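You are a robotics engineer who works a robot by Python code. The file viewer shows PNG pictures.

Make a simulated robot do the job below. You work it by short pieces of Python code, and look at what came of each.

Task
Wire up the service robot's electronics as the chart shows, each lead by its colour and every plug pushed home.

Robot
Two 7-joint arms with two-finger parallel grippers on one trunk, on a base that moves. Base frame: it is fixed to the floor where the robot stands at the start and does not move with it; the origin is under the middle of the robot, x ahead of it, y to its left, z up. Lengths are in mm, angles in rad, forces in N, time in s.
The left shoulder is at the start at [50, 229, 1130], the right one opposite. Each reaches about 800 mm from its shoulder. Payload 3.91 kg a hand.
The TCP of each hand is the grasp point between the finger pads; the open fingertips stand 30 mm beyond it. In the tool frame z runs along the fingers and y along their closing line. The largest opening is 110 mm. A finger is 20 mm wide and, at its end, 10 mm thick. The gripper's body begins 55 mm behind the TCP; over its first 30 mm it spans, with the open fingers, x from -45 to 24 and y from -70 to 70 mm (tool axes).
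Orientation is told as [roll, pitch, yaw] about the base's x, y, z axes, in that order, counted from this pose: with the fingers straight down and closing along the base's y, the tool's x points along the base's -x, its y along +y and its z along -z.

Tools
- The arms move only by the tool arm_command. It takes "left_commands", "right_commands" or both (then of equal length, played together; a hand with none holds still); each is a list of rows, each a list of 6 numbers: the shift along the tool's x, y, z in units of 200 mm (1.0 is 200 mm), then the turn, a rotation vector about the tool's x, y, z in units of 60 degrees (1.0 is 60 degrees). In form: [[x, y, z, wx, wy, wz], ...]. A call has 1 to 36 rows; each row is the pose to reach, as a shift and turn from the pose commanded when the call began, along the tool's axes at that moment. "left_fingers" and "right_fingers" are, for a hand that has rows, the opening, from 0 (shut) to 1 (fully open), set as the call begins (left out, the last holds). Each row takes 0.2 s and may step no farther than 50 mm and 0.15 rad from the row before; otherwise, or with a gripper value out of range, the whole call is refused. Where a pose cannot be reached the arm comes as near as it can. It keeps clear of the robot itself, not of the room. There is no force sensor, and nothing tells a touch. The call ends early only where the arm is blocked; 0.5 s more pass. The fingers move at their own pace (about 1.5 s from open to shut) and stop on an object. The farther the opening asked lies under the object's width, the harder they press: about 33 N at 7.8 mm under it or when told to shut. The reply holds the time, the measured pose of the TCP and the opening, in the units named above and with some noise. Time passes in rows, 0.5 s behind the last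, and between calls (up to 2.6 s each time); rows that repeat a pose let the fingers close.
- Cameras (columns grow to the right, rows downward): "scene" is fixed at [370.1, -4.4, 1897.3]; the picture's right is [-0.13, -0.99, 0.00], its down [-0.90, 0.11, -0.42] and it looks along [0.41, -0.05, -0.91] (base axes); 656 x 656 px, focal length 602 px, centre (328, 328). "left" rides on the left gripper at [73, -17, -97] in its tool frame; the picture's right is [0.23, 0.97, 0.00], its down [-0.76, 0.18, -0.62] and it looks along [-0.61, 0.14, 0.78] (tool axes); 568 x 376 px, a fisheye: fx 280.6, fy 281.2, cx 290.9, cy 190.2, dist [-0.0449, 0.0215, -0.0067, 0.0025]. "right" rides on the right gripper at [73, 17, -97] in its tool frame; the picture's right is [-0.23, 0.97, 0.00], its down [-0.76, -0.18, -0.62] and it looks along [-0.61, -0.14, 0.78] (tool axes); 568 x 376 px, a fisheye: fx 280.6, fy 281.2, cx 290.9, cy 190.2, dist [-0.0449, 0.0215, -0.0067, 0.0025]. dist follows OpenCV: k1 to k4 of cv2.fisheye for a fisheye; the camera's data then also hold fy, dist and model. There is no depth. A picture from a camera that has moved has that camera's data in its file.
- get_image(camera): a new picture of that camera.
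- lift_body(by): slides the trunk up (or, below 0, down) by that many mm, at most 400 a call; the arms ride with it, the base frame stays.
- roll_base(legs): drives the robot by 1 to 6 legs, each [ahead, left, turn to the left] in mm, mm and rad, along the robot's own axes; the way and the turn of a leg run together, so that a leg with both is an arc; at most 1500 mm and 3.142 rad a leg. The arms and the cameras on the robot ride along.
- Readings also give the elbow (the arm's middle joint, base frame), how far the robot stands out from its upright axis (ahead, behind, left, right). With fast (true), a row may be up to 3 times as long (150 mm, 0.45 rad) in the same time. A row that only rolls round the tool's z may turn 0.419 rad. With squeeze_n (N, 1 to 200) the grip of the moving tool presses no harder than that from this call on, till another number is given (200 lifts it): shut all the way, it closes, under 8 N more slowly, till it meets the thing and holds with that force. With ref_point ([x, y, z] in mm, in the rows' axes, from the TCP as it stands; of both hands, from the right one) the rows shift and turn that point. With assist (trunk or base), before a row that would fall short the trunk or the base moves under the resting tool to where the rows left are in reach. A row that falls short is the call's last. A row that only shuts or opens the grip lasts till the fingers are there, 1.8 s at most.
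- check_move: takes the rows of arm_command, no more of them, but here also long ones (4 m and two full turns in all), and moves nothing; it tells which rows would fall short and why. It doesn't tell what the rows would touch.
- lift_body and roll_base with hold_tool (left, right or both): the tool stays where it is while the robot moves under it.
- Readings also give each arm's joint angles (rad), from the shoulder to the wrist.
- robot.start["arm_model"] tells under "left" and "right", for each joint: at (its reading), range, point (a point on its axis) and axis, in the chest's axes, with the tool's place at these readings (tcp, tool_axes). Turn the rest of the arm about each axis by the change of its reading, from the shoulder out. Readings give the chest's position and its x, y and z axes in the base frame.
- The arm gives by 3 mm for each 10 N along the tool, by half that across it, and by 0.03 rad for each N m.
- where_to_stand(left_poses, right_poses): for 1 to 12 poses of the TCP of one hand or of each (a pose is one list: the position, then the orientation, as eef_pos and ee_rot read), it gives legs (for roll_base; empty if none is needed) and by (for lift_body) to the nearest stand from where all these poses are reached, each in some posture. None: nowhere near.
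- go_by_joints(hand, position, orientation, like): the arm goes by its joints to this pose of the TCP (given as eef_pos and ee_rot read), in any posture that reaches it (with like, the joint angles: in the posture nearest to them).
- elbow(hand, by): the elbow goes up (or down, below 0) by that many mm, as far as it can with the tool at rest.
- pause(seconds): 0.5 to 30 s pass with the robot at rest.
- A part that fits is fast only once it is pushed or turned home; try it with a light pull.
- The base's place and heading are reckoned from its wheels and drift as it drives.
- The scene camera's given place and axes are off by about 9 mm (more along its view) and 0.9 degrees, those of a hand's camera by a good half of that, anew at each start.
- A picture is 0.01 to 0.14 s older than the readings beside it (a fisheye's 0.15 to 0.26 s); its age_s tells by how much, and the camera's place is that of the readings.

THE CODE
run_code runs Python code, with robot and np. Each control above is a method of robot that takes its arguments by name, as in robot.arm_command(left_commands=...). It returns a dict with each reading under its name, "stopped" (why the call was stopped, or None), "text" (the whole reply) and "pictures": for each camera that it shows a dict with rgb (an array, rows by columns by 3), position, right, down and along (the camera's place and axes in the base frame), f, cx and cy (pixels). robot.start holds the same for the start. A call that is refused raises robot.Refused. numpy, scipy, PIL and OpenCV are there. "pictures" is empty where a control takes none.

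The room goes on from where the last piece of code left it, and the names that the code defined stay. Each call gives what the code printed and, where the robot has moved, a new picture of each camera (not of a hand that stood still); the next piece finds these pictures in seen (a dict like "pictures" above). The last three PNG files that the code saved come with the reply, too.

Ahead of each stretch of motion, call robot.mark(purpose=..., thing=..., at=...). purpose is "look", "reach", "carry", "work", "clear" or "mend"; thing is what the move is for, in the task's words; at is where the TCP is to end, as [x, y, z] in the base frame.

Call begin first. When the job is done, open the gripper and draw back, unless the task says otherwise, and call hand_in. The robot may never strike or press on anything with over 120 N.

Request:
begin()

```text
The code runs in /workdir/runs/start0.
time_s: 0.0
left_eef_pos: [386.1, 154.6, 1096.0]
left_ee_rot: [0.0, -0.002, 0.001]
left_gripper_width: 110.0
left_joint angles: [1.943, 0.749, -1.496, 1.937, -1.194, 1.772, -1.902]
left_elbow: [276.7, 425.4, 1221.1]
right_eef_pos: [348.0, -227.8, 1105.5]
right_ee_rot: [-0.001, 0.0, -0.001]
right_gripper_width: 110.2
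right_joint angles: [1.688, 0.965, -1.11, 2.089, -1.211, 2.011, -1.922]
right_elbow: [241.1, -472.9, 1159.7]
trunk travel left (down, up): [-350.0, 153.0]
robot x, y, heading: [3.6, 1.9, 0.002]
stands out: [432.0, 295.0, 486.0, 542.0]
chest position: [0.9, -0.9, 1130.5]
chest axes: [[1.0, 0.0, 0.0], [0.0, 1.0, 0.0], [0.0, 0.0, 1.0]]
at 0 s; pictures: scene, right, left
```

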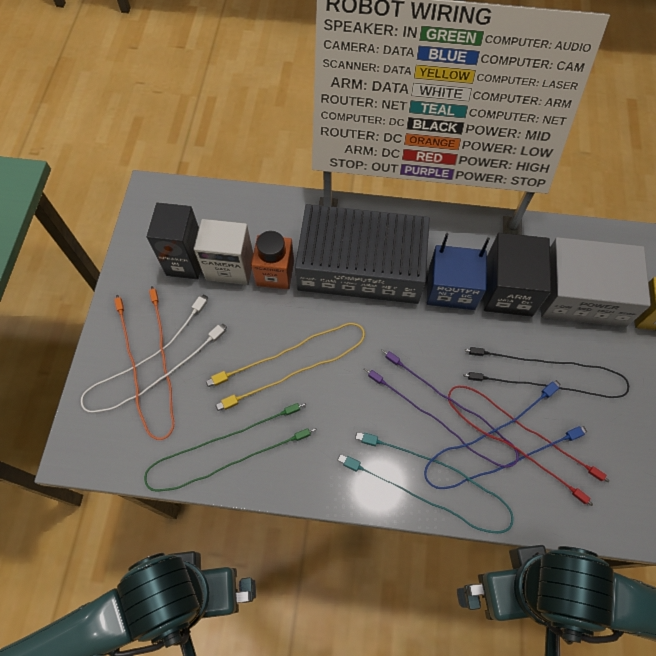

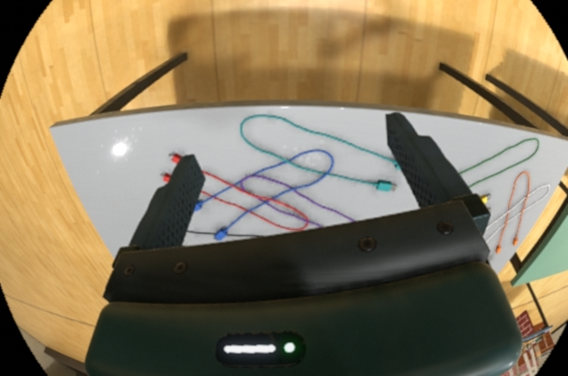

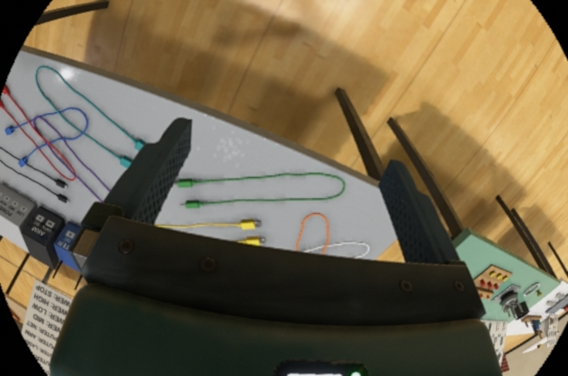

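```python
from PIL import Image
import cv2, os
print(robot.start.keys())
for k,v in robot.start.items():
    if k not in('pictures','text'): print(k, v)
for c,p in robot.start['pictures'].items():
    print(c,{k:v for k,v in p.items() if k!='rgb'})
def crop(img,x0,y0,x1,y1,s,name):
    im=Image.fromarray(img[y0:y1,x0:x1]).resize((int((x1-x0)*s),int((y1-y0)*s)),Image.LANCZOS); im.save(name); return im
S=robot.start['pictures']['scene']['rgb']
crop(S,300,0,656,200,3,'a.png');crop(S,130,190,430,320,4,'b.png');crop(S,400,200,656,340,4.5,'c.png')
print(os.getcwd())
```

```text
dict_keys(['stopped', 'text', 'time_s', 'left_eef_pos', 'left_ee_rot', 'left_gripper_width', 'left_joint angles', 'left_elbow', 'right_eef_pos', 'right_ee_rot', 'right_gripper_width', 'right_joint angles', 'right_elbow', 'trunk travel left (down, up)', 'robot x, y, heading', 'stands out', 'chest position', 'chest axes', 'pictures', 'arm_model'])
stopped None
time_s 0.0
left_eef_pos [386.1, 154.6, 1096.0]
left_ee_rot [0.0, -0.002, 0.001]
left_gripper_width 110.0
left_joint angles [1.943, 0.749, -1.496, 1.937, -1.194, 1.772, -1.902]
left_elbow [276.7, 425.4, 1221.1]
right_eef_pos [348.0, -227.8, 1105.5]
right_ee_rot [-0.001, 0.0, -0.001]
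right_gripper_width 110.2
right_joint angles [1.688, 0.965, -1.11, 2.089, -1.211, 2.011, -1.922]
right_elbow [241.1, -472.9, 1159.7]
trunk travel left (down, up) [-350.0, 153.0]
robot x, y, heading [3.6, 1.9, 0.002]
stands out [432.0, 295.0, 486.0, 542.0]
chest position [0.9, -0.9, 1130.5]
chest axes [[1.0, 0.0, 0.0], [0.0, 1.0, 0.0], [0.0, 0.0, 1.0]]
arm_model {'left': {'at': [1.94273, 0.74892, -1.49522, 1.93801, -1.19293, 1.77203, -1.90206], 'range': [[-1.15192, 2.96706], [-0.40143, 2.56563], [-2.56563, 2.56563], [0.03491, 2.51327], [-2.86234, 2.86234], [-2.00713, 2.00713], [-3.00197, 3.00197]], 'point': [[50.0, 164.6, 0.0], [50.0, 229.0, 0.0], [113.5, 292.3, 24.8], [273.6, 425.5, 88.9], [321.4, 344.0, 115.3], [386.6, 155.1, 156.2], [386.7, 155.1, 101.2]], 'axis': [[0.0, -1.0, 0.0], [-0.3634, 0.0, 0.9316], [-0.6823, -0.6809, -0.2662], [0.4103, -0.0553, -0.9103], [-0.3198, 0.926, -0.2005], [0.9452, 0.3266, 0.0009], [-0.0011, 0.0002, 1.0]], 'slides': [False, False, False, False, False, False, False], 'tcp': [386.8, 155.1, -33.8], 'tool_axes': [[-1.0, -0.0014, -0.0011], [-0.0014, 1.0, -0.0002], [0.0011, -0.0002, -1.0]]}, 'right': {'at': [1.68861, 0.96517, -1.1109, 2.08829, -1.21039, 2.00992, -1.92108], 'range': [[-1.15192, 2.96706], [-0.40143, 2.56563], [-2.56563, 2.56563], [0.03491, 2.51327], [-2.86234, 2.86234], [-2.00713, 2.00713], [-3.00197, 3.00197]], 'point': [[50.0, -164.6, 0.0], [50.0, -229.0, 0.0], [102.6, -305.5, 6.2], [238.9, -473.6, 31.3], [285.2, -401.3, 78.5], [348.6, -227.9, 165.2], [348.6, -227.9, 110.2]], 'axis': [[0.0, -1.0, 0.0], [0.1175, 0.0, -0.9931], [0.5654, -0.8221, 0.0669], [-0.4677, -0.2527, 0.847], [0.3107, 0.8501, 0.4252], [-0.9392, 0.3433, 0.0001], [-0.0001, 0.0001, -1.0]], 'slides': [False, False, False, False, False, False, False], 'tcp': [348.6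, -227.8, -24.8], 'tool_axes': [[-1.0, 0.0002, 0.0001], [0.0002, 1.0, 0.0001], [-0.0001, 0.0001, -1.0]]}}
scene {'position': array([ 370.1,   -4.4, 1897.3]), 'right': array([-0.1254, -0.9921,  0.    ]), 'down': array([-0.9017,  0.114 , -0.417 ]), 'along': array([ 0.4137, -0.0523, -0.9089]), 'f': 602.3, 'cx': 328.0, 'cy': 328.0, 'age_s': 0.014}
right {'position': array([ 275.9, -210.5, 1201.5]), 'right': array([ 2.288e-01,  9.735e-01, -1.000e-04]), 'down': array([ 0.76  , -0.1785,  0.6249]), 'along': array([ 0.6083, -0.143 , -0.7807]), 'f': 280.6, 'cx': 290.9, 'cy': 190.2, 'fy': 281.2, 'dist': array([-0.0449,  0.0215, -0.0067,  0.0025]), 'model': 'fisheye', 'age_s': 0.208}
left {'position': array([ 315. ,  136.5, 1193.3]), 'right': array([-0.2288,  0.9735, -0.0013]), 'down': array([0.7604, 0.1795, 0.6242]), 'along': array([ 0.6078,  0.1418, -0.7813]), 'f': 280.6, 'cx': 290.9, 'cy': 190.2, 'fy': 281.2, 'dist': array([-0.0449,  0.0215, -0.0067,  0.0025]), 'model': 'fisheye', 'age_s': 0.187}
/workdir/runs/start0
at 0 s; pictures: a.png, b.png, c.png
```

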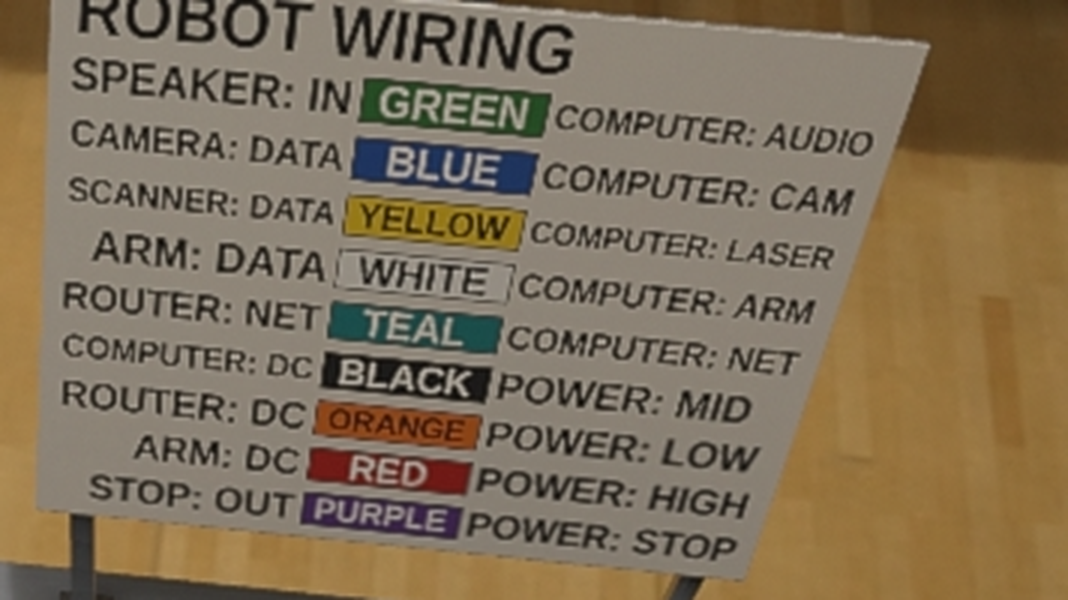

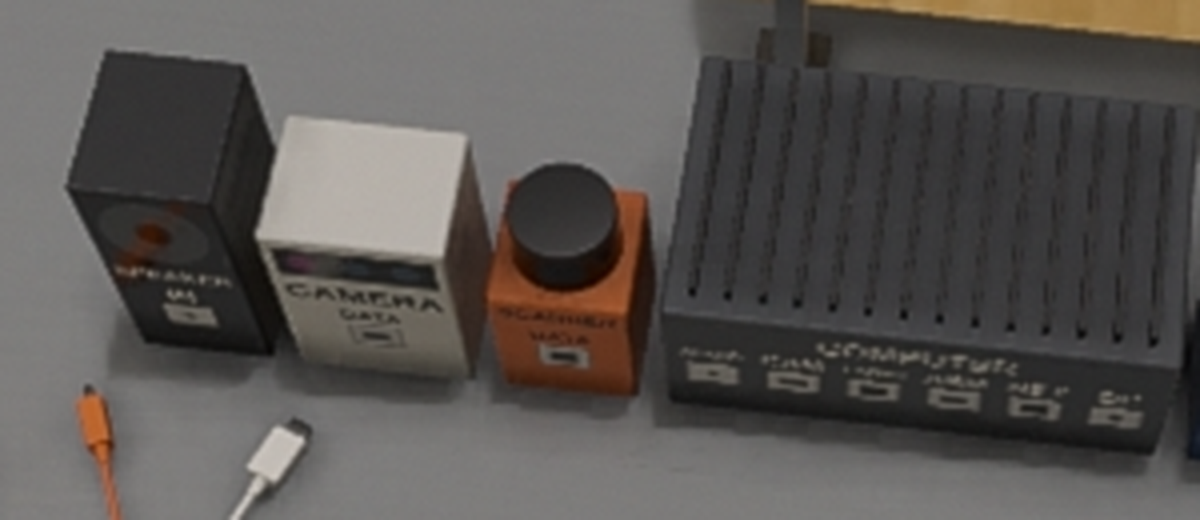

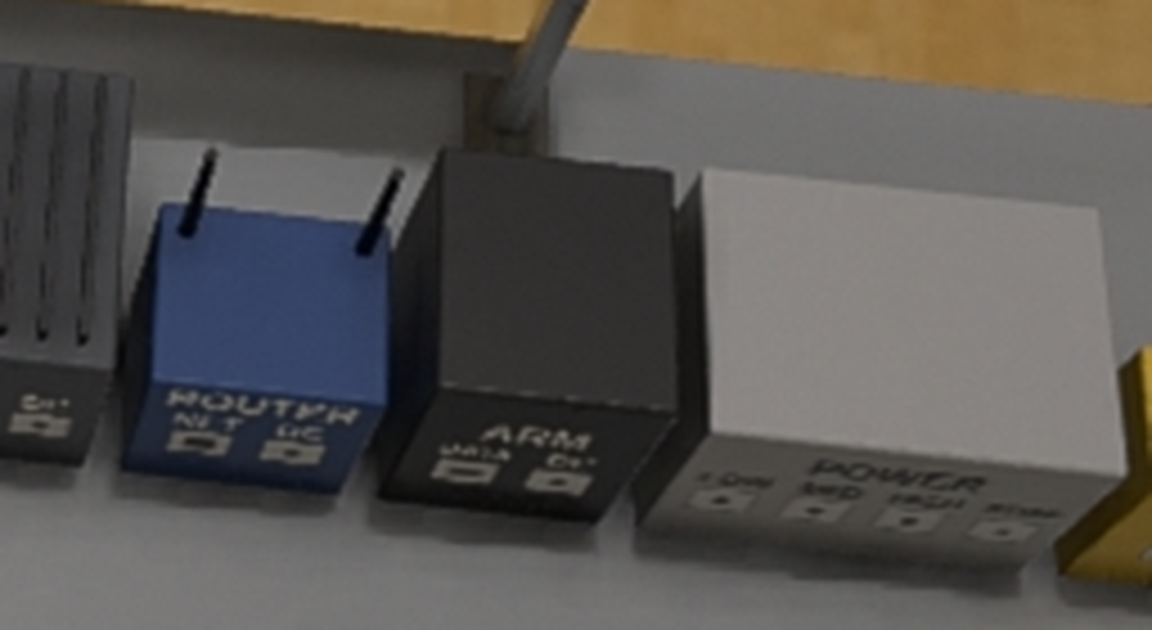

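```python
from scipy.spatial.transform import Rotation as Rot
from scipy.optimize import least_squares
r=robot.get_image(camera='scene')
print(r.keys()); print(r['text'])
def grab(cam,n=4):
    ps=[]
    for i in range(n):
        r=robot.get_image(camera=cam); ps.append(r['pictures'][cam])
    p=dict(ps[-1]); p['rgb']=np.clip(np.mean([q['rgb'].astype(float) for q in ps],0)+.5,0,255).astype(np.uint8)
    for k in ['position','right','down','along']:
        p[k]=np.mean([q[k] for q in ps],0)
    return p
def camR(p):
    M=np.array([p['right'],p['down'],p['along']]).T
    u,s,vt=np.linalg.svd(M); return u@vt
def proj(p,X):
    X=np.atleast_2d(np.array(X,float)); c=(X-p['position'])@camR(p)
    if p.get('model')=='fisheye':
        r=np.hypot(c[:,0],c[:,1]); th=np.arctan2(r,c[:,2]); k=p['dist']
        td=th*(1+k[0]*th**2+k[1]*th**4+k[2]*th**6+k[3]*th**8); s=td/np.maximum(r,1e-9)
        return np.c_[p['f']*c[:,0]*s+p['cx'],p['fy']*c[:,1]*s+p['cy']]
    return np.c_[p['f']*c[:,0]/c[:,2]+p['cx'],p['f']*c[:,1]/c[:,2]+p['cy']]
def ray(p,uv):
    uv=np.atleast_2d(np.array(uv,float))
    x=(uv[:,0]-p['cx'])/p['f']; y=(uv[:,1]-p['cy'])/p.get('fy',p['f'])
    if p.get('model')=='fisheye':
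        td=np.hypot(x,y); th=td.copy(); k=p['dist']
        for i in range(12):
            f=th*(1+k[0]*th**2+k[1]*th**4+k[2]*th**6+k[3]*th**8)-td
            df=1+3*k[0]*th**2+5*k[1]*th**4+7*k[2]*th**6+9*k[3]*th**8
            th=th-f/df
        s=np.sin(th)/np.maximum(td,1e-9); d=np.c_[x*s,y*s,np.cos(th)]
    else:
        d=np.c_[x,y,np.ones_like(x)]; d/=np.linalg.norm(d,axis=1)[:,None]
    return d@camR(p).T
def onz(p,uv,z):
    d=ray(p,uv); t=(z-p['position'][2])/d[:,2]; return p['position']+d*t[:,None]
def tri(obs):
    A=np.zeros((3,3));b=np.zeros(3)
    for p,uv in obs:
        d=ray(p,uv)[0]; M=np.eye(3)-np.outer(d,d); A+=M; b+=M@p['position']
    X=np.linalg.solve(A,b)
    return X,[np.round(proj(p,X)[0]-uv,1) for p,uv in obs]
S0=grab('scene',12); L0=grab('left',6); R0=grab('right',6)
print(robot.get_image(camera='scene')['time_s'] if 'time_s' in r else '')
crop(S0['rgb'],60,270,380,510,4,'a.png');crop(S0['rgb'],320,320,656,550,4,'b.png');crop(S0['rgb'],280,250,656,340,4,'c.png')
```

```text
dict_keys(['stopped', 'text', 'taken', 'pictures'])
taken
at 0 s; pictures: a.png, b.png, c.png
```

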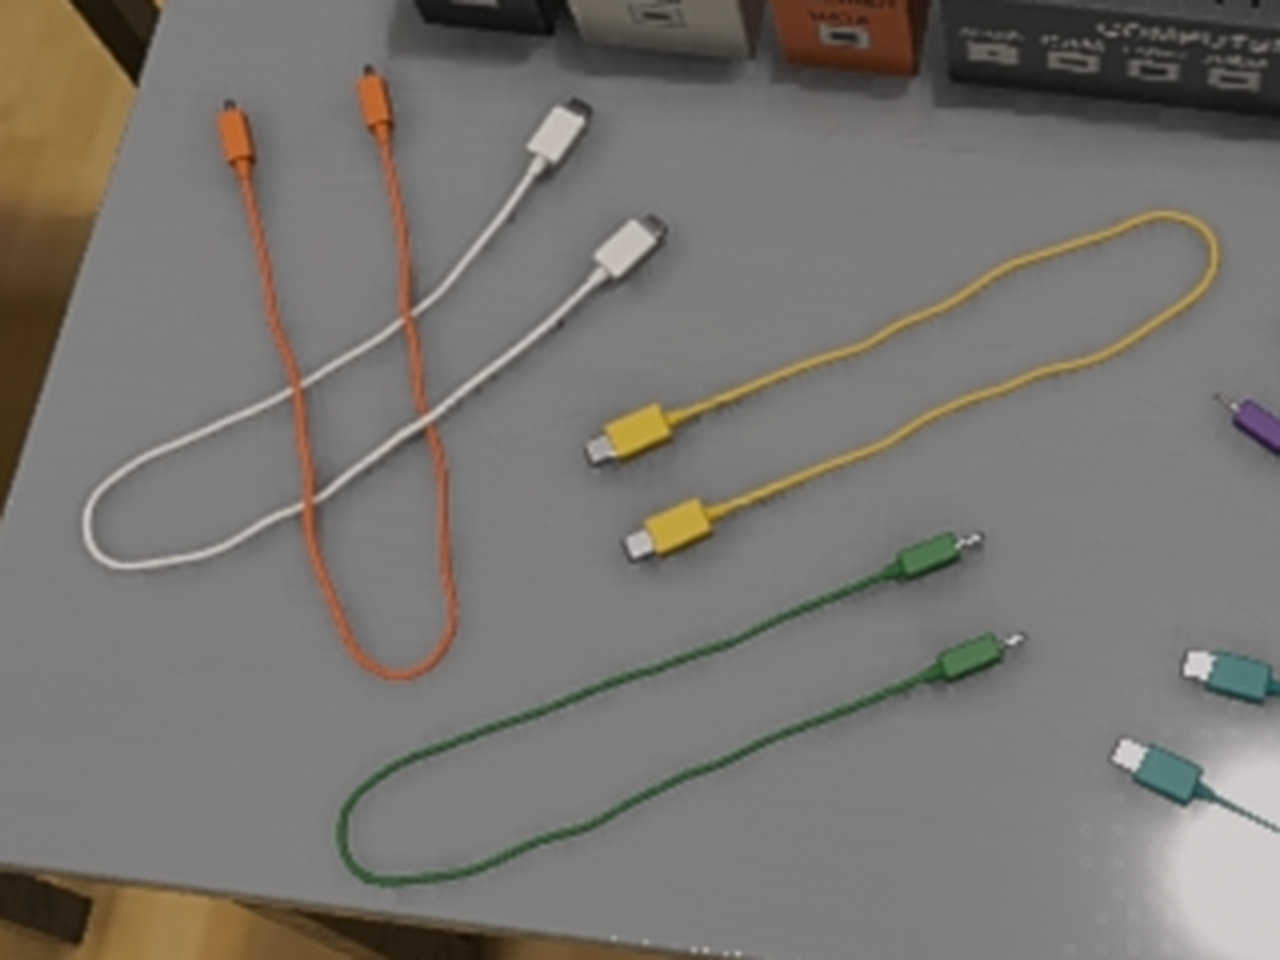

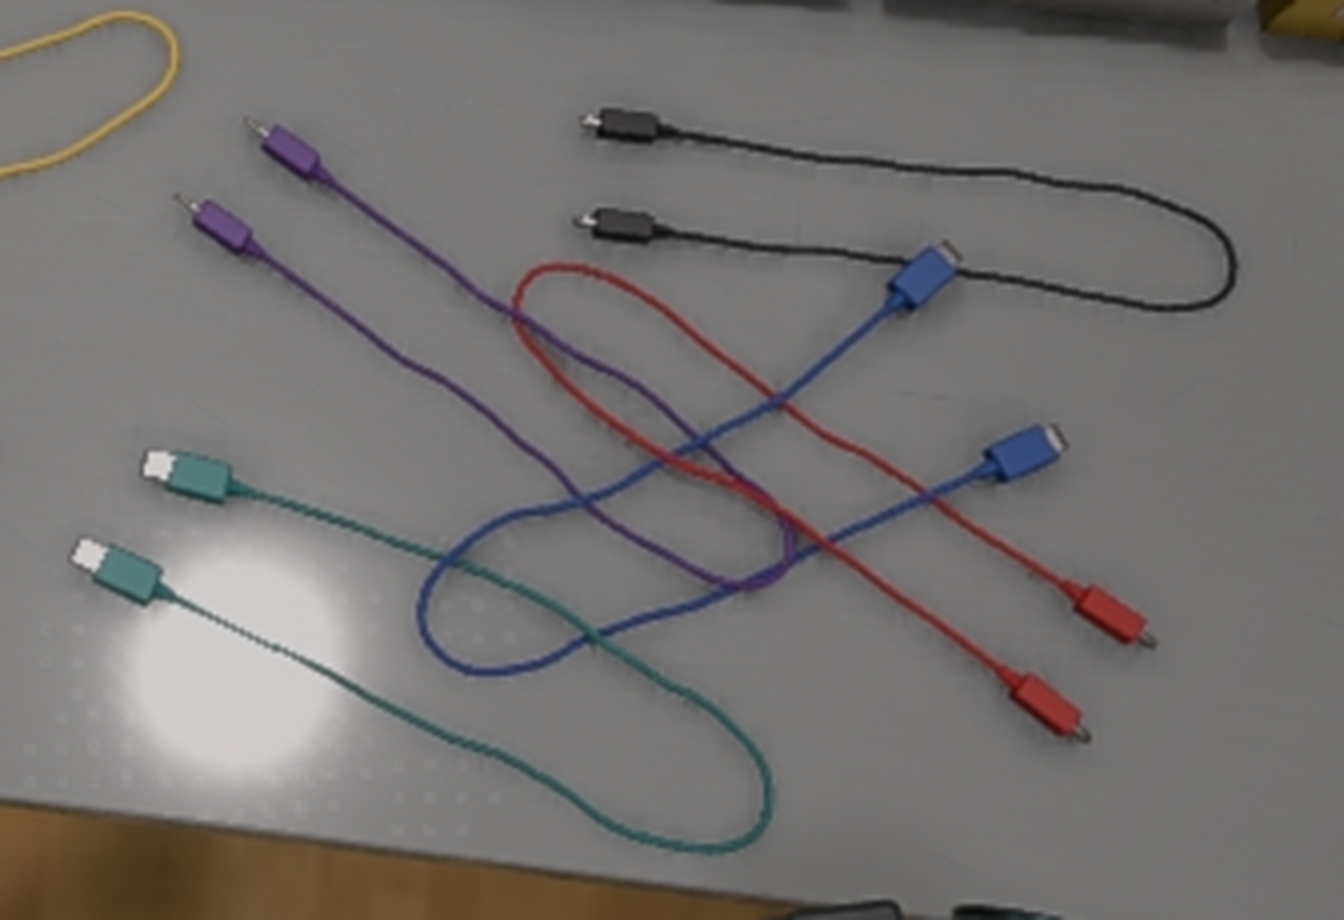

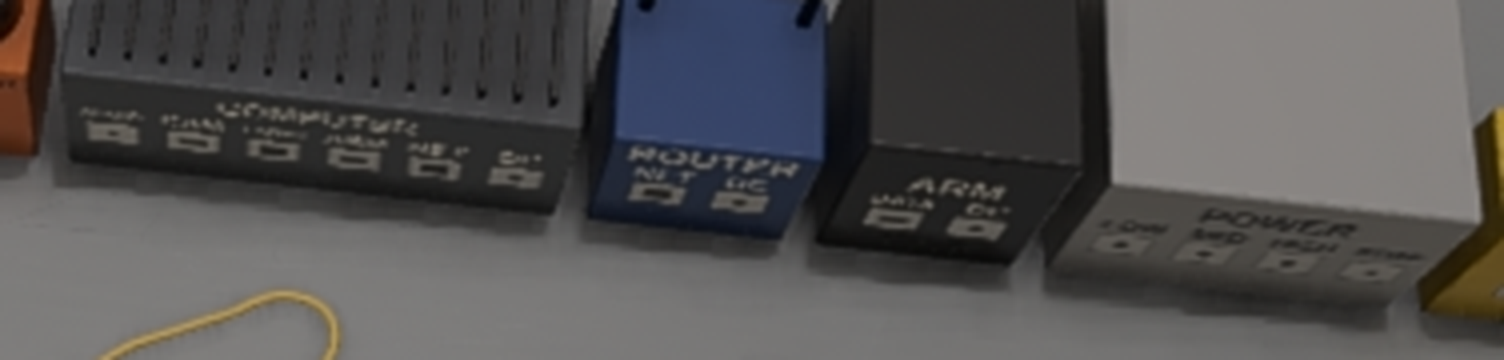

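```python
crop(L0['rgb'],0,40,400,300,3.5,'a.png');crop(R0['rgb'],130,90,568,290,3.3,'b.png')
```

```text
at 0 s; pictures: a.png, b.png
```

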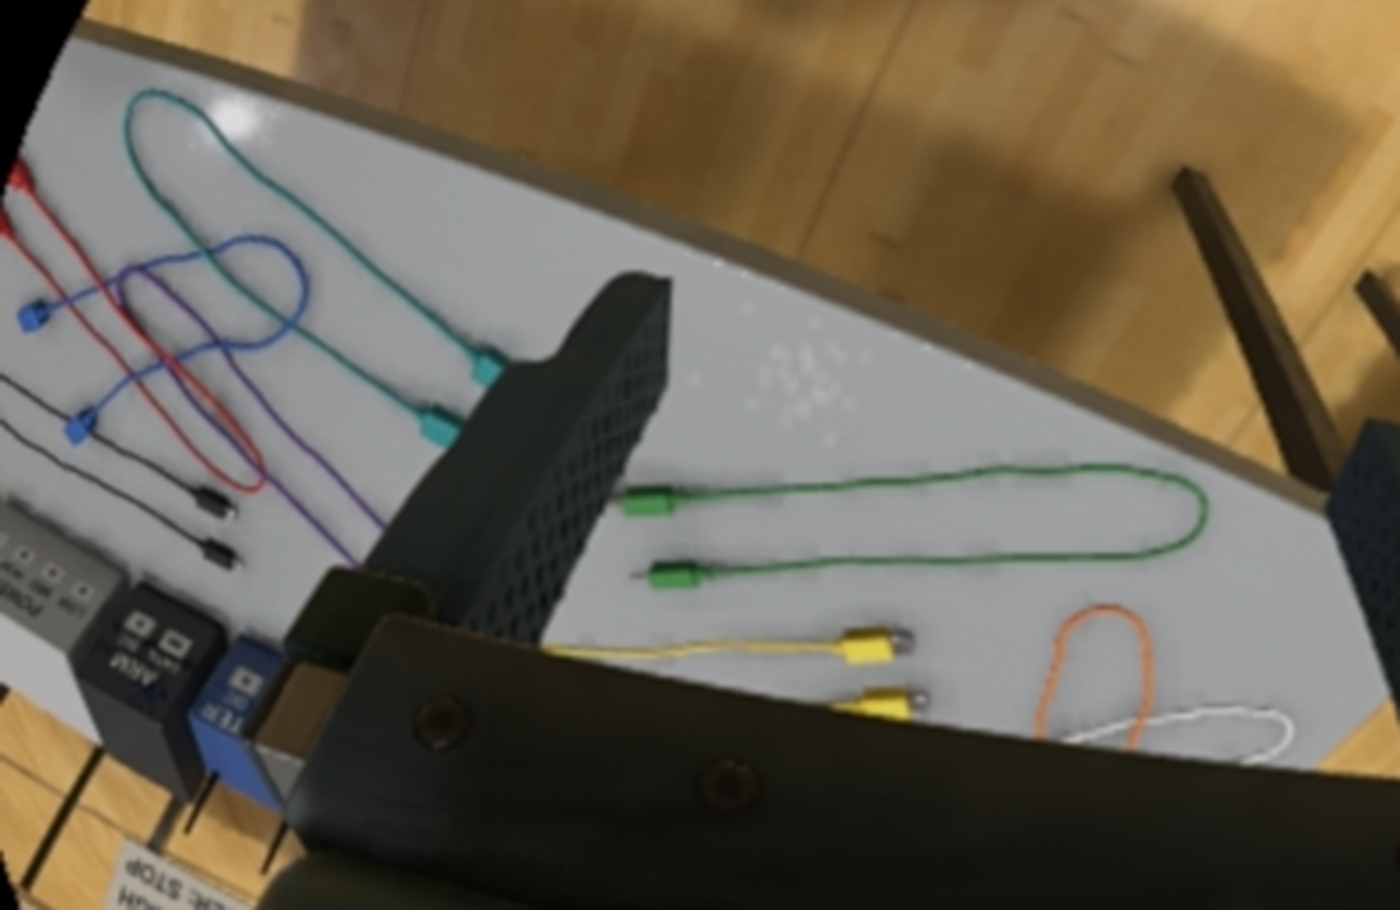

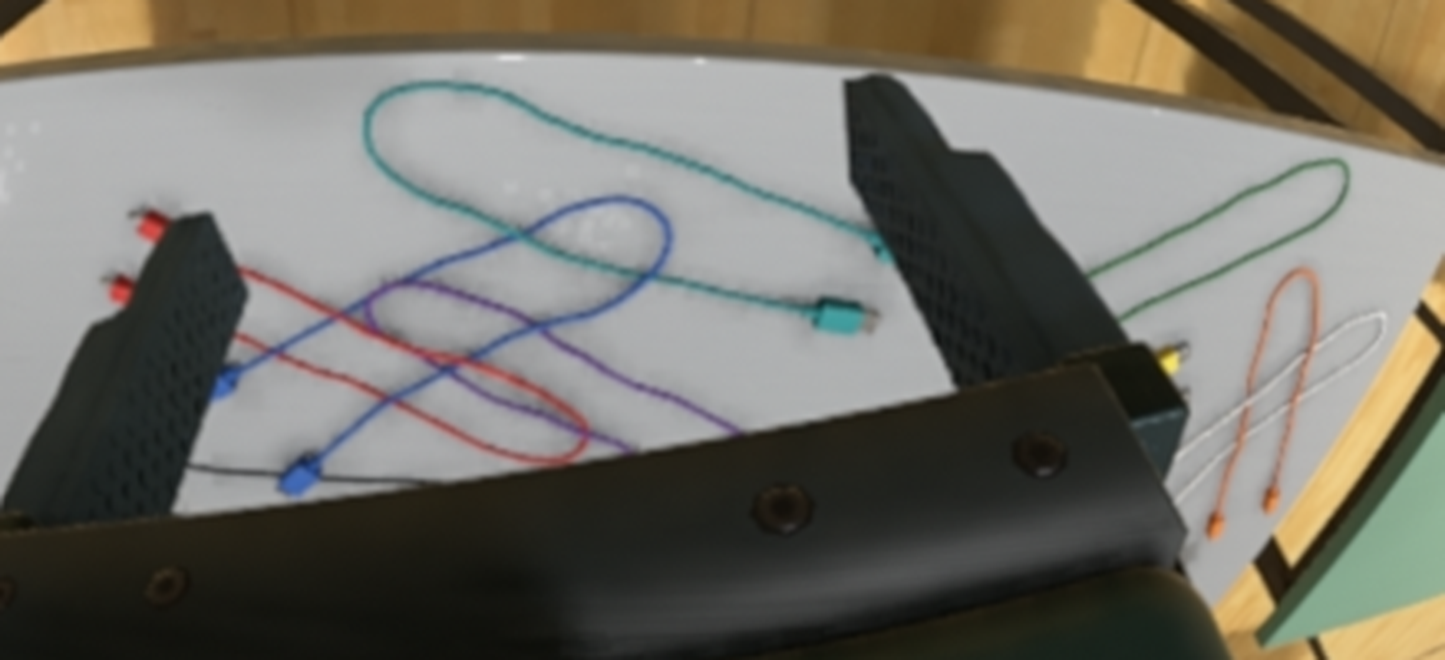

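```python
def Lp(x,y): return np.array([x/3.5-.5,40+y/3.5-.5])
def Rp(x,y): return np.array([130+x/3.3-.5,90+y/3.3-.5])
def Sa(x,y): return np.array([60+x/4-.5,270+y/4-.5])
def Sb(x,y): return np.array([320+x/4-.5,320+y/4-.5])
pts={
'greenA':[(S0,Sa(927,556)),(L0,Lp(673,574))],
'greenB':[(S0,Sa(970,657)),(L0,Lp(648,500))],
'yelB':[(S0,Sa(678,525)),(L0,Lp(868,645))],
'blueA':[(S0,Sb(922,277)),(L0,Lp(80,425)),(R0,Rp(298,476))],
'blueB':[(S0,Sb(1022,452)),(L0,Lp(32,316))],
'blkA':[(S0,Sb(628,124)),(L0,Lp(219,553))],
'blkB':[(S0,Sb(623,225)),(L0,Lp(211,499))],
'tealA':[(S0,Sb(198,477)),(R0,Rp(838,316))],
'x1':[(S0,Sb(447,560)),(R0,Rp(648,275)),(L0,Lp(290,324))],
'x2':[(S0,Sb(595,637)),(R0,Rp(522,235)),(L0,Lp(209,254))],
'x3':[(S0,Sb(778,402)),(R0,Rp(388,399)),(L0,Lp(134,377))],
'x4':[(S0,Sb(582,499)),(R0,Rp(537,327)),(L0,Lp(222,345))],
'orA':[(S0,Sa(236,135)),(R0,Rp(1271,499))],
'orB':[(S0,Sa(375,99)),(R0,Rp(1214,523))],
}
for k,o in pts.items():
    X,e=tri(o); print(k,X.round(1),e)
```

```text
greenA [717.8  21.7 780.6] [array([0.6, 0.2]), array([0.5, 0.3])]
greenB [666.1   6.4 779.8] [array([0.7, 0.3]), array([0.5, 0.4])]
yelB [751.  142.1 775.1] [array([-0.4, -0. ]), array([-0.3, -0.2])]
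blueA [ 688.5 -475.1  791.3] [array([-0.6,  1.7]), array([ 1.4, -0.9]), array([-1.4,  3. ])]
blueB [ 599.6 -497.5  797.3] [array([0.5, 0.6]), array([0.2, 0.5])]
blkA [ 787.5 -355.4  790.2] [array([0.4, 0.3]), array([0.2, 0.3])]
blkB [ 734.2 -341.4  791.1] [array([0.9, 0.8]), array([0.5, 0.7])]
tealA [ 638.4 -111.3  779.5] [array([-2.5,  2. ]), array([-2.2,  2. ])]
x1 [ 580.5 -220.6  789. ] [array([-0.8,  3.5]), array([-2.2,  3.9]), array([ 1.6, -0.1])]
x2 [ 539.  -280.9  789.9] [array([-0.5,  2.7]), array([-1.5,  4. ]), array([ 1.4, -0.8])]
x3 [ 638.4 -391.6  786.2] [array([-1. ,  1.6]), array([-1.5,  3.3]), array([ 1.2, -1.3])]
x4 [ 603.3 -288.7  786.1] [array([-1.2,  2.3]), array([-2. ,  3.3]), array([ 1.2, -0.6])]
orA [981.3 363.  780.9] [array([-3.4,  3.7]), array([-2. ,  2.2])]
orB [995.8 292.9 777. ] [array([-3.5,  3.6]), array([-2.2,  2.3])]
at 0 s; pictures: none, as the robot has not moved
```

```python
from PIL import ImageDraw
def plan(p,z,x0,x1,y0,y1,s,name=None,grid=50):
    # up = +x, left=+y
    H=int((x1-x0)*s);W=int((y1-y0)*s)
    jj,ii=np.meshgrid(np.arange(W),np.arange(H))
    X=np.c_[(x1-(ii.ravel()+.5)/s),(y1-(jj.ravel()+.5)/s),np.full(H*W,z)]
    uv=proj(p,X).astype(np.float32)
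    out=cv2.remap(p['rgb'],uv[:,0].reshape(H,W),uv[:,1].reshape(H,W),cv2.INTER_CUBIC)
    im=Image.fromarray(out); d=ImageDraw.Draw(im,'RGBA')
    if grid:
        for x in np.arange(np.ceil(x0/grid)*grid,x1,grid):
            d.line([(0,(x1-x)*s),(W,(x1-x)*s)],fill=(0,255,255,50)); d.text((2,(x1-x)*s),'%d'%x,fill=(255,255,0))
        for y in np.arange(np.ceil(y0/grid)*grid,y1,grid):
            d.line([((y1-y)*s,0),((y1-y)*s,H)],fill=(0,255,255,50)); d.text(((y1-y)*s,2),'%d'%y,fill=(255,255,0))
    if name: im.save(name)
    return im
plan(S0,778,400,1300,-800,500,1.15,'a.png',100)
def Sc(x,y): return np.array([280+x/4-.5,250+y/4-.5])
print(onz(S0,[Sc(70,160),Sc(553,213),Sc(588,216),Sc(780,238),Sc(817,243),Sc(1010,265),Sc(1047,265),Sc(1388,303),Sc(1422,308)],775))
```

```text
[[ 977.91245886  -15.238763    775.        ]
 [ 915.02700714 -262.38298285  775.        ]
 [ 911.00437305 -280.18948281  775.        ]
 [ 885.86530328 -376.77498453  775.        ]
 [ 880.61408281 -395.19110037  775.        ]
 [ 855.6691353  -491.30219791  775.        ]
 [ 853.26842114 -510.29320043  775.        ]
 [ 810.20058236 -678.15575153  775.        ]
 [ 805.27962678 -694.5291481   775.        ]]
at 0 s; pictures: a.png
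```

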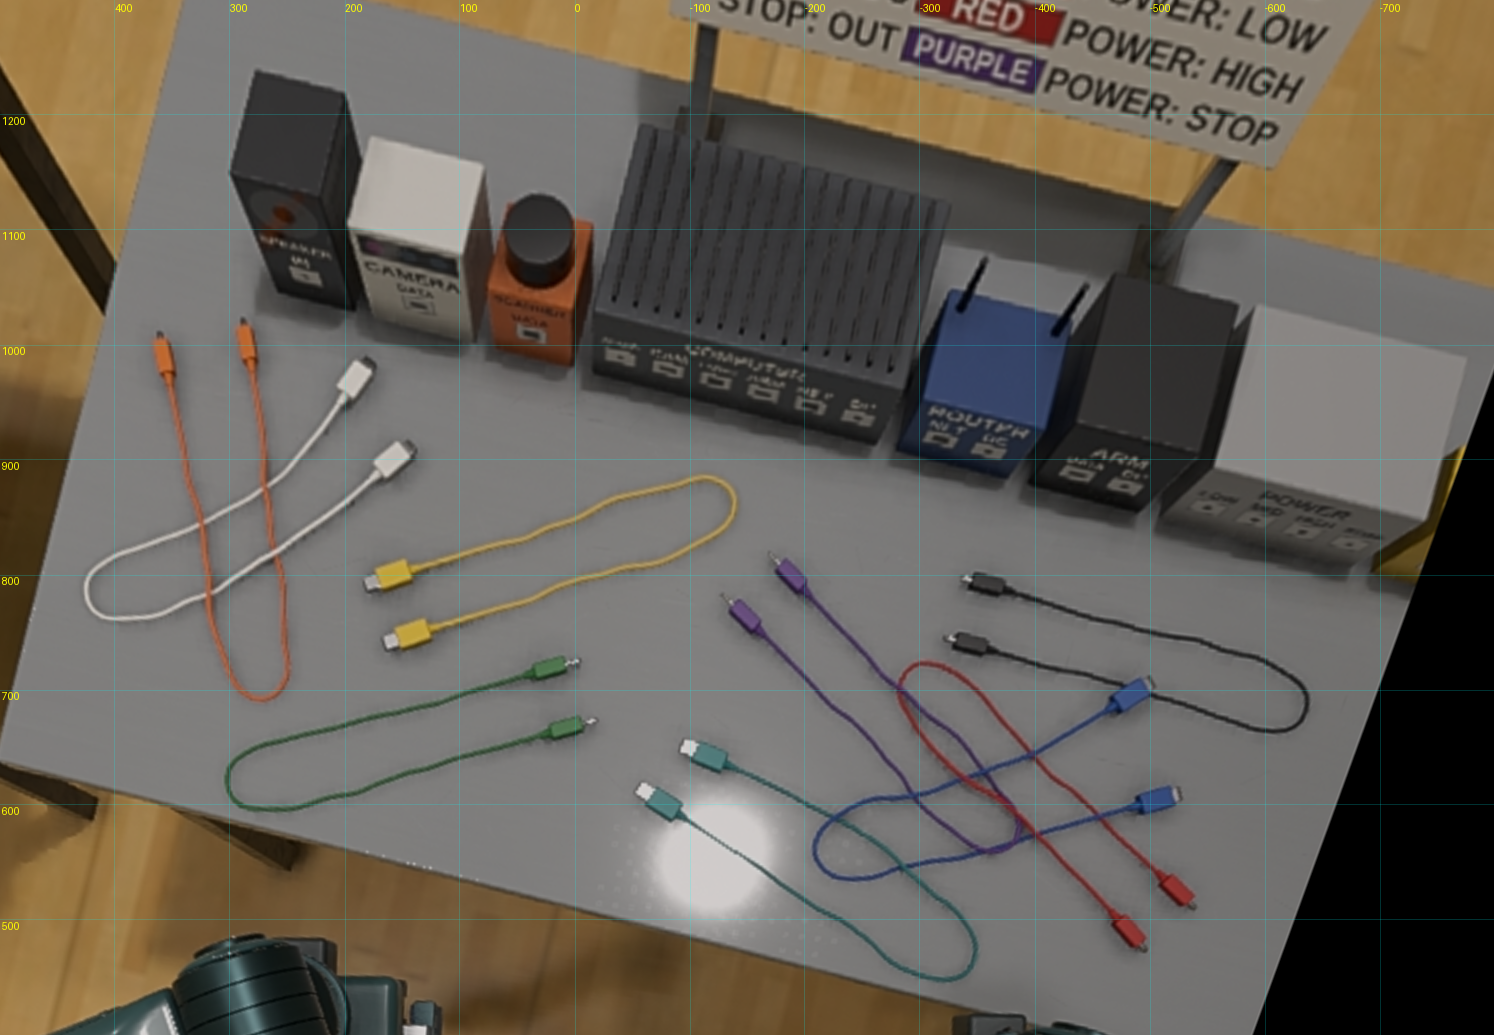

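```python
R_DOWN=np.diag([-1.,1,-1])
def rpy2R(rpy): return Rot.from_euler('xyz',rpy).as_matrix()@R_DOWN
def R2rpy(R): return Rot.from_matrix(R@R_DOWN.T).as_euler('xyz')
st=robot.start
for h,p in(('left',L0),('right',R0)):
    Rt=rpy2R(st[h+'_ee_rot']);t=np.array(st[h+'_eef_pos'])
    print(h,Rt.T@(p['position']-t),(Rt.T@camR(p)).T.round(4))
def intool(p,h,uv,y):
    Rt=rpy2R(st[h+'_ee_rot']);t=np.array(st[h+'_eef_pos'])
    o=Rt.T@(p['position']-t); d=ray(p,uv)@Rt
    return o+d*((y-o[1])/d[:,1])[:,None]
print(intool(L0,'left',[Lp(670,280),Lp(668,380),Lp(545,640),Lp(470,630)],-55).round(1))
print(intool(R0,'right',[Rp(846,82),Rp(851,180),Rp(955,385)],55).round(1))
print(intool(R0,'right',[Rp(212,214),Rp(246,292),Rp(175,515)],-55).round(1))
crop(S0['rgb'],415,370,575,500,8,'a.png');crop(R0['rgb'],190,130,360,240,8,'b.png');crop(L0['rgb'],0,90,110,200,9,'c.png')
```

```text
left [ 70.92332234 -18.02889096 -97.44204143] [[ 2.278e-01  9.737e-01  8.000e-04]
 [-7.618e-01  1.788e-01 -6.226e-01]
 [-6.064e-01  1.412e-01  7.825e-01]]
right [ 72.11726395  17.13188276 -96.01717989] [[-2.278e-01  9.737e-01 -9.000e-04]
 [-7.602e-01 -1.784e-01 -6.247e-01]
 [-6.085e-01 -1.416e-01  7.808e-01]]
[[  6.9 -55.   27.5]
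 [-11.2 -55.   29.1]
 [-14.6 -55.  -24.4]
 [  3.2 -55.  -40.6]]
[[  4.9  55.   41.4]
 [-14.8  55.   42.1]
 [-15.9  55.  -11. ]]
[[  7.6 -55.   35.9]
 [ -8.8 -55.   34.7]
 [-11.2 -55.  -16. ]]
at 0 s; pictures: a.png, b.png, c.png
```

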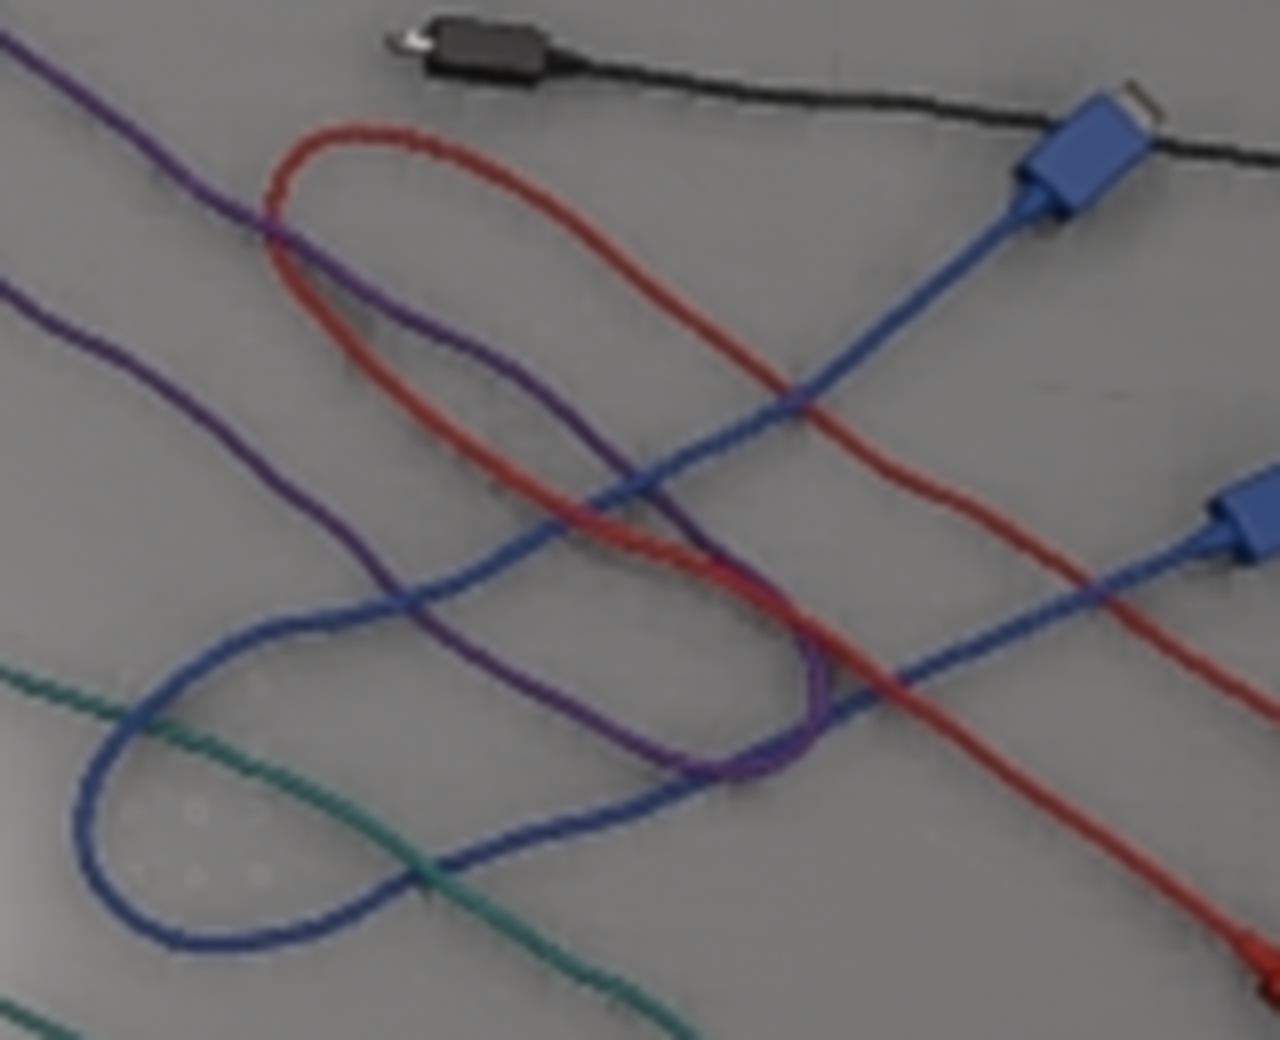

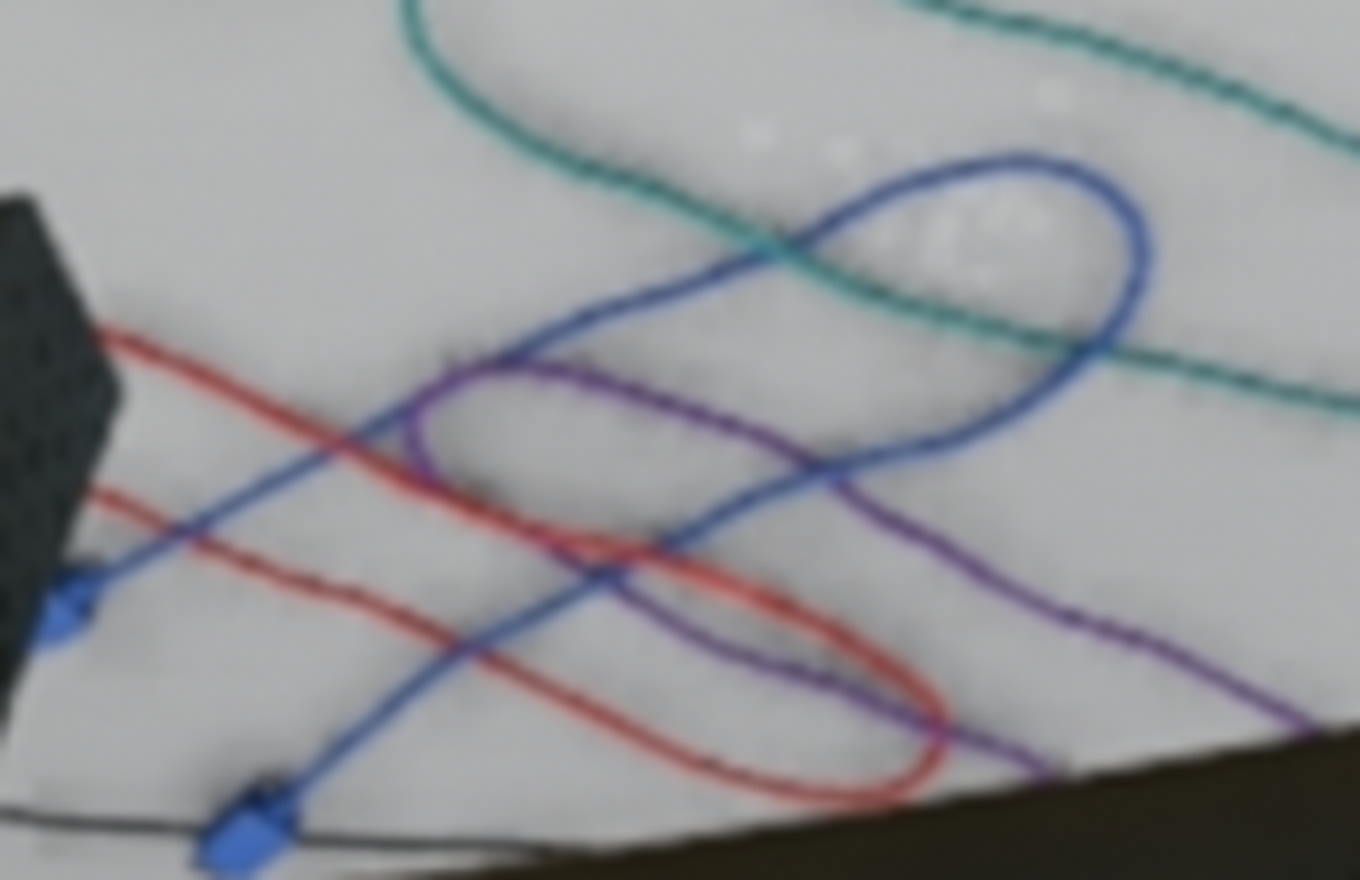

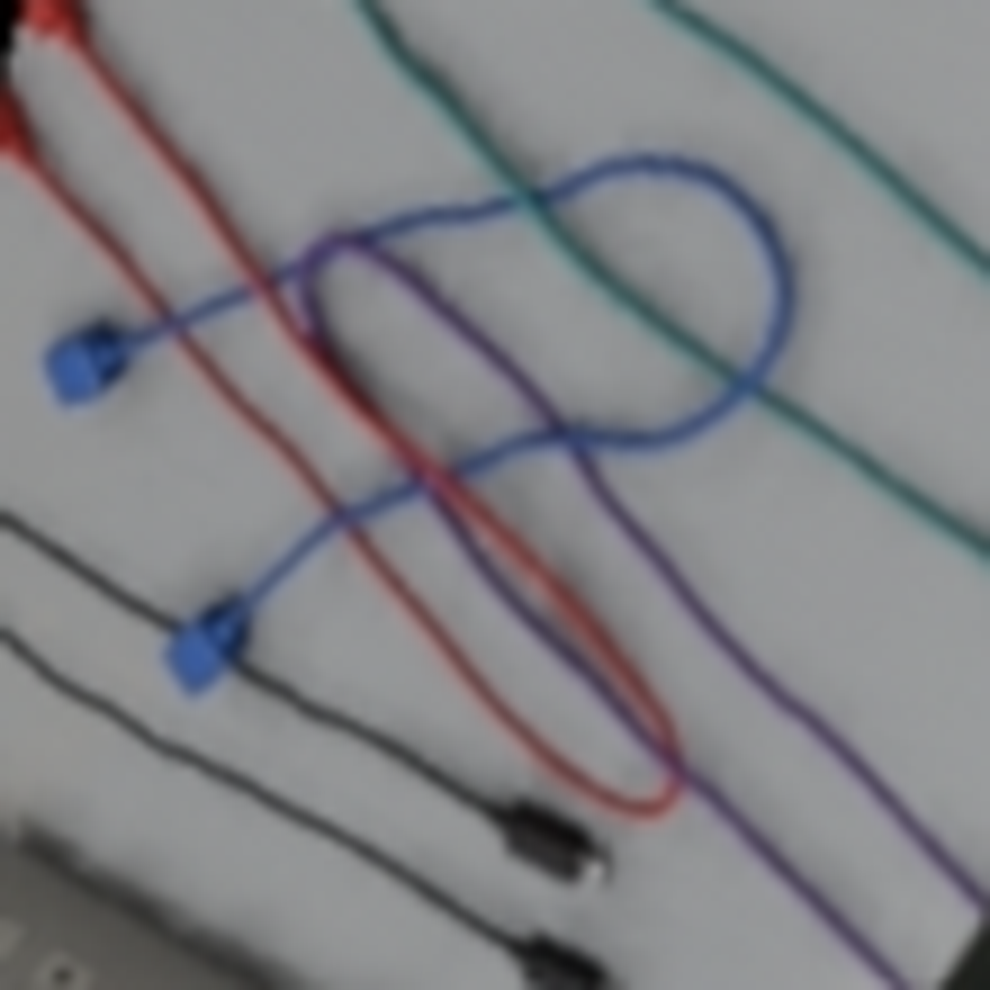

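```python
for cam in('left','right'):
    ps=[robot.get_image(camera=cam)['pictures'][cam] for i in range(8)]
    print(np.array([q['position'] for q in ps]).round(2)); print(np.array([q['along'] for q in ps]).round(4)[:4])
AM=st['arm_model']
def fk(h,q):
    m=AM[h]; R=np.eye(3); t=np.zeros(3); pts=[];axs=[]
    for i in range(7):
        a=np.array(m['axis'][i]);a/=np.linalg.norm(a);p=np.array(m['point'][i])
        pts.append(R@p+t);axs.append(R@a)
        Ri=Rot.from_rotvec(a*(q[i]-m['at'][i])).as_matrix()
        t=R@(p-Ri@p)+t; R=R@Ri
    T=np.array(m['tool_axes']).T
    return R@np.array(m['tcp'])+t,R@T,np.array(pts),np.array(axs)
def ik(h,P,Rw,q0,it=60,marg=0.05,qref=None):
    rg=np.array(AM[h]['range']);lo=rg[:,0]+marg;hi=rg[:,1]-marg
    q=np.clip(np.array(q0,float),lo,hi)
    for k in range(it):
        p,R,pts,axs=fk(h,q)
        e=np.r_[(P-p)/200,Rot.from_matrix(Rw@R.T).as_rotvec()]
        if np.abs(e).max()<1e-3: break
        J=np.vstack([np.cross(axs,p-pts).T/200,axs.T])
        w=np.ones(7)
        for rep in range(3):
            Jw=J*w; dq=w*(Jw.T@np.linalg.solve(Jw@Jw.T+1e-3*np.eye(6),e))
            bad=((q<=lo+1e-6)&(dq<0))|((q>=hi-1e-6)&(dq>0))
            if not bad.any(): break
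            w[bad]=0
        n=np.abs(dq).max()
        if n>.3: dq*=.3/n
        q=np.clip(q+dq,lo,hi)
    return q,np.abs(e).max()
print(fk('left',AM['left']['at'])[:2])
def toolR(yaw,tilt,roll=0):
    return Rot.from_euler('z',yaw).as_matrix()@Rot.from_euler('x',roll).as_matrix()@Rot.from_euler('y',-tilt).as_matrix()@R_DOWN
print(toolR(0,np.radians(30)))
A0=np.radians(-14.2)
U=np.array([np.cos(A0),np.sin(A0),0]);V=np.array([-np.sin(A0),np.cos(A0),0]);Z=np.array([0,0,1.])
def uv2xy(u,v,z): return U*u+V*v+Z*z
for v in(480,204,-300):
    P=uv2xy(915,v,838); pose=list(P)+list(R2rpy(toolR(A0,np.radians(32))))
    print(robot.where_to_stand(left_poses=[pose])['text'])
```

```text
[[ 315.   136.5 1193.3]
 [ 315.   136.5 1193.3]
 [ 315.   136.5 1193.3]
 [ 315.   136.5 1193.3]
 [ 315.   136.5 1193.3]
 [ 315.   136.5 1193.3]
 [ 315.   136.5 1193.3]
 [ 315.   136.5 1193.3]]
[[ 0.6078  0.1418 -0.7813]
 [ 0.6078  0.1418 -0.7813]
 [ 0.6078  0.1418 -0.7813]
 [ 0.6078  0.1418 -0.7813]]
[[ 275.9 -210.5 1201.5]
 [ 275.9 -210.5 1201.5]
 [ 275.9 -210.5 1201.5]
 [ 275.9 -210.5 1201.5]
 [ 275.9 -210.5 1201.5]
 [ 275.9 -210.5 1201.5]
 [ 275.9 -210.5 1201.5]
 [ 275.9 -210.5 1201.5]]
[[ 0.6083 -0.143  -0.7807]
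 [ 0.6083 -0.143  -0.7807]
 [ 0.6083 -0.143  -0.7807]
 [ 0.6083 -0.143  -0.7807]]
(array([386.8, 155.1, -33.8]), array([[-1.0e+00, -1.4e-03,  1.1e-03],
       [-1.4e-03,  1.0e+00, -2.0e-04],
       [-1.1e-03, -2.0e-04, -1.0e+00]]))
[[-0.8660254  0.         0.5      ]
 [ 0.         1.         0.       ]
 [-0.5        0.        -0.8660254]]
legs: [[375.0, 75.0, 0.0], [0.0, 0.0, -0.262]]
by: 0.0
legs: [[300.0, -75.0, 0.0], [0.0, 0.0, -0.262]]
by: 0.0
legs: [[225.0, -375.0, 0.0], [0.0, 0.0, -0.524]]
by: 0.0
at 0 s; pictures: scene
```

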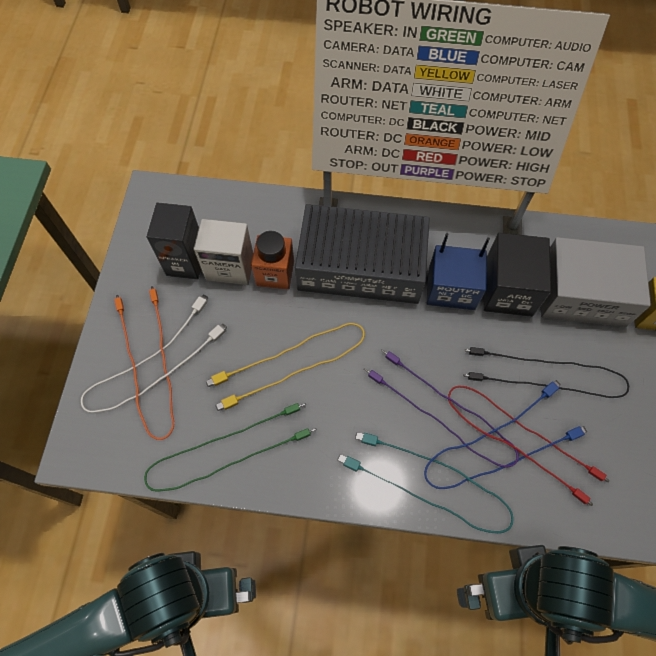

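```python
for u in(915,960,1000,1040,1080,1150,1250):
    poses=[list(uv2xy(u,v,838))+list(R2rpy(toolR(A0,np.radians(32)))) for v in(100,)]
    r=robot.where_to_stand(left_poses=poses)
    l=r.get('legs')
    print(u,r['text'].replace('\n',' '), None if not l else (np.dot(U[:2],l[0][:2]).round(),np.dot(V[:2],l[0][:2]).round()))
```

```text
915 legs: [[300.0, -75.0, 0.0], [0.0, 0.0, -0.262]] by: 0.0 (np.float64(309.0), np.float64(1.0))
960 legs: [[300.0, -225.0, 0.0], [0.0, 0.0, -0.262]] by: 0.0 (np.float64(346.0), np.float64(-145.0))
1000 legs: [[300.0, -75.0, 0.0], [0.0, 0.0, -0.524]] by: -100.0 (np.float64(309.0), np.float64(1.0))
1040 legs: [[225.0, -150.0, 0.0], [0.0, 0.0, -1.047]] by: -100.0 (np.float64(255.0), np.float64(-90.0))
1080 legs: [[300.0, 75.0, 0.0], [0.0, 0.0, -1.571]] by: 0.0 (np.float64(272.0), np.float64(146.0))
1150 legs: [[300.0, 75.0, 0.0], [0.0, 0.0, -1.571]] by: -100.0 (np.float64(272.0), np.float64(146.0))
1250 legs: [[1200.0, -600.0, 0.0], [0.0, 0.0, -0.262]] by: -300.0 (np.float64(1311.0), np.float64(-287.0))
at 0 s; pictures: scene
```

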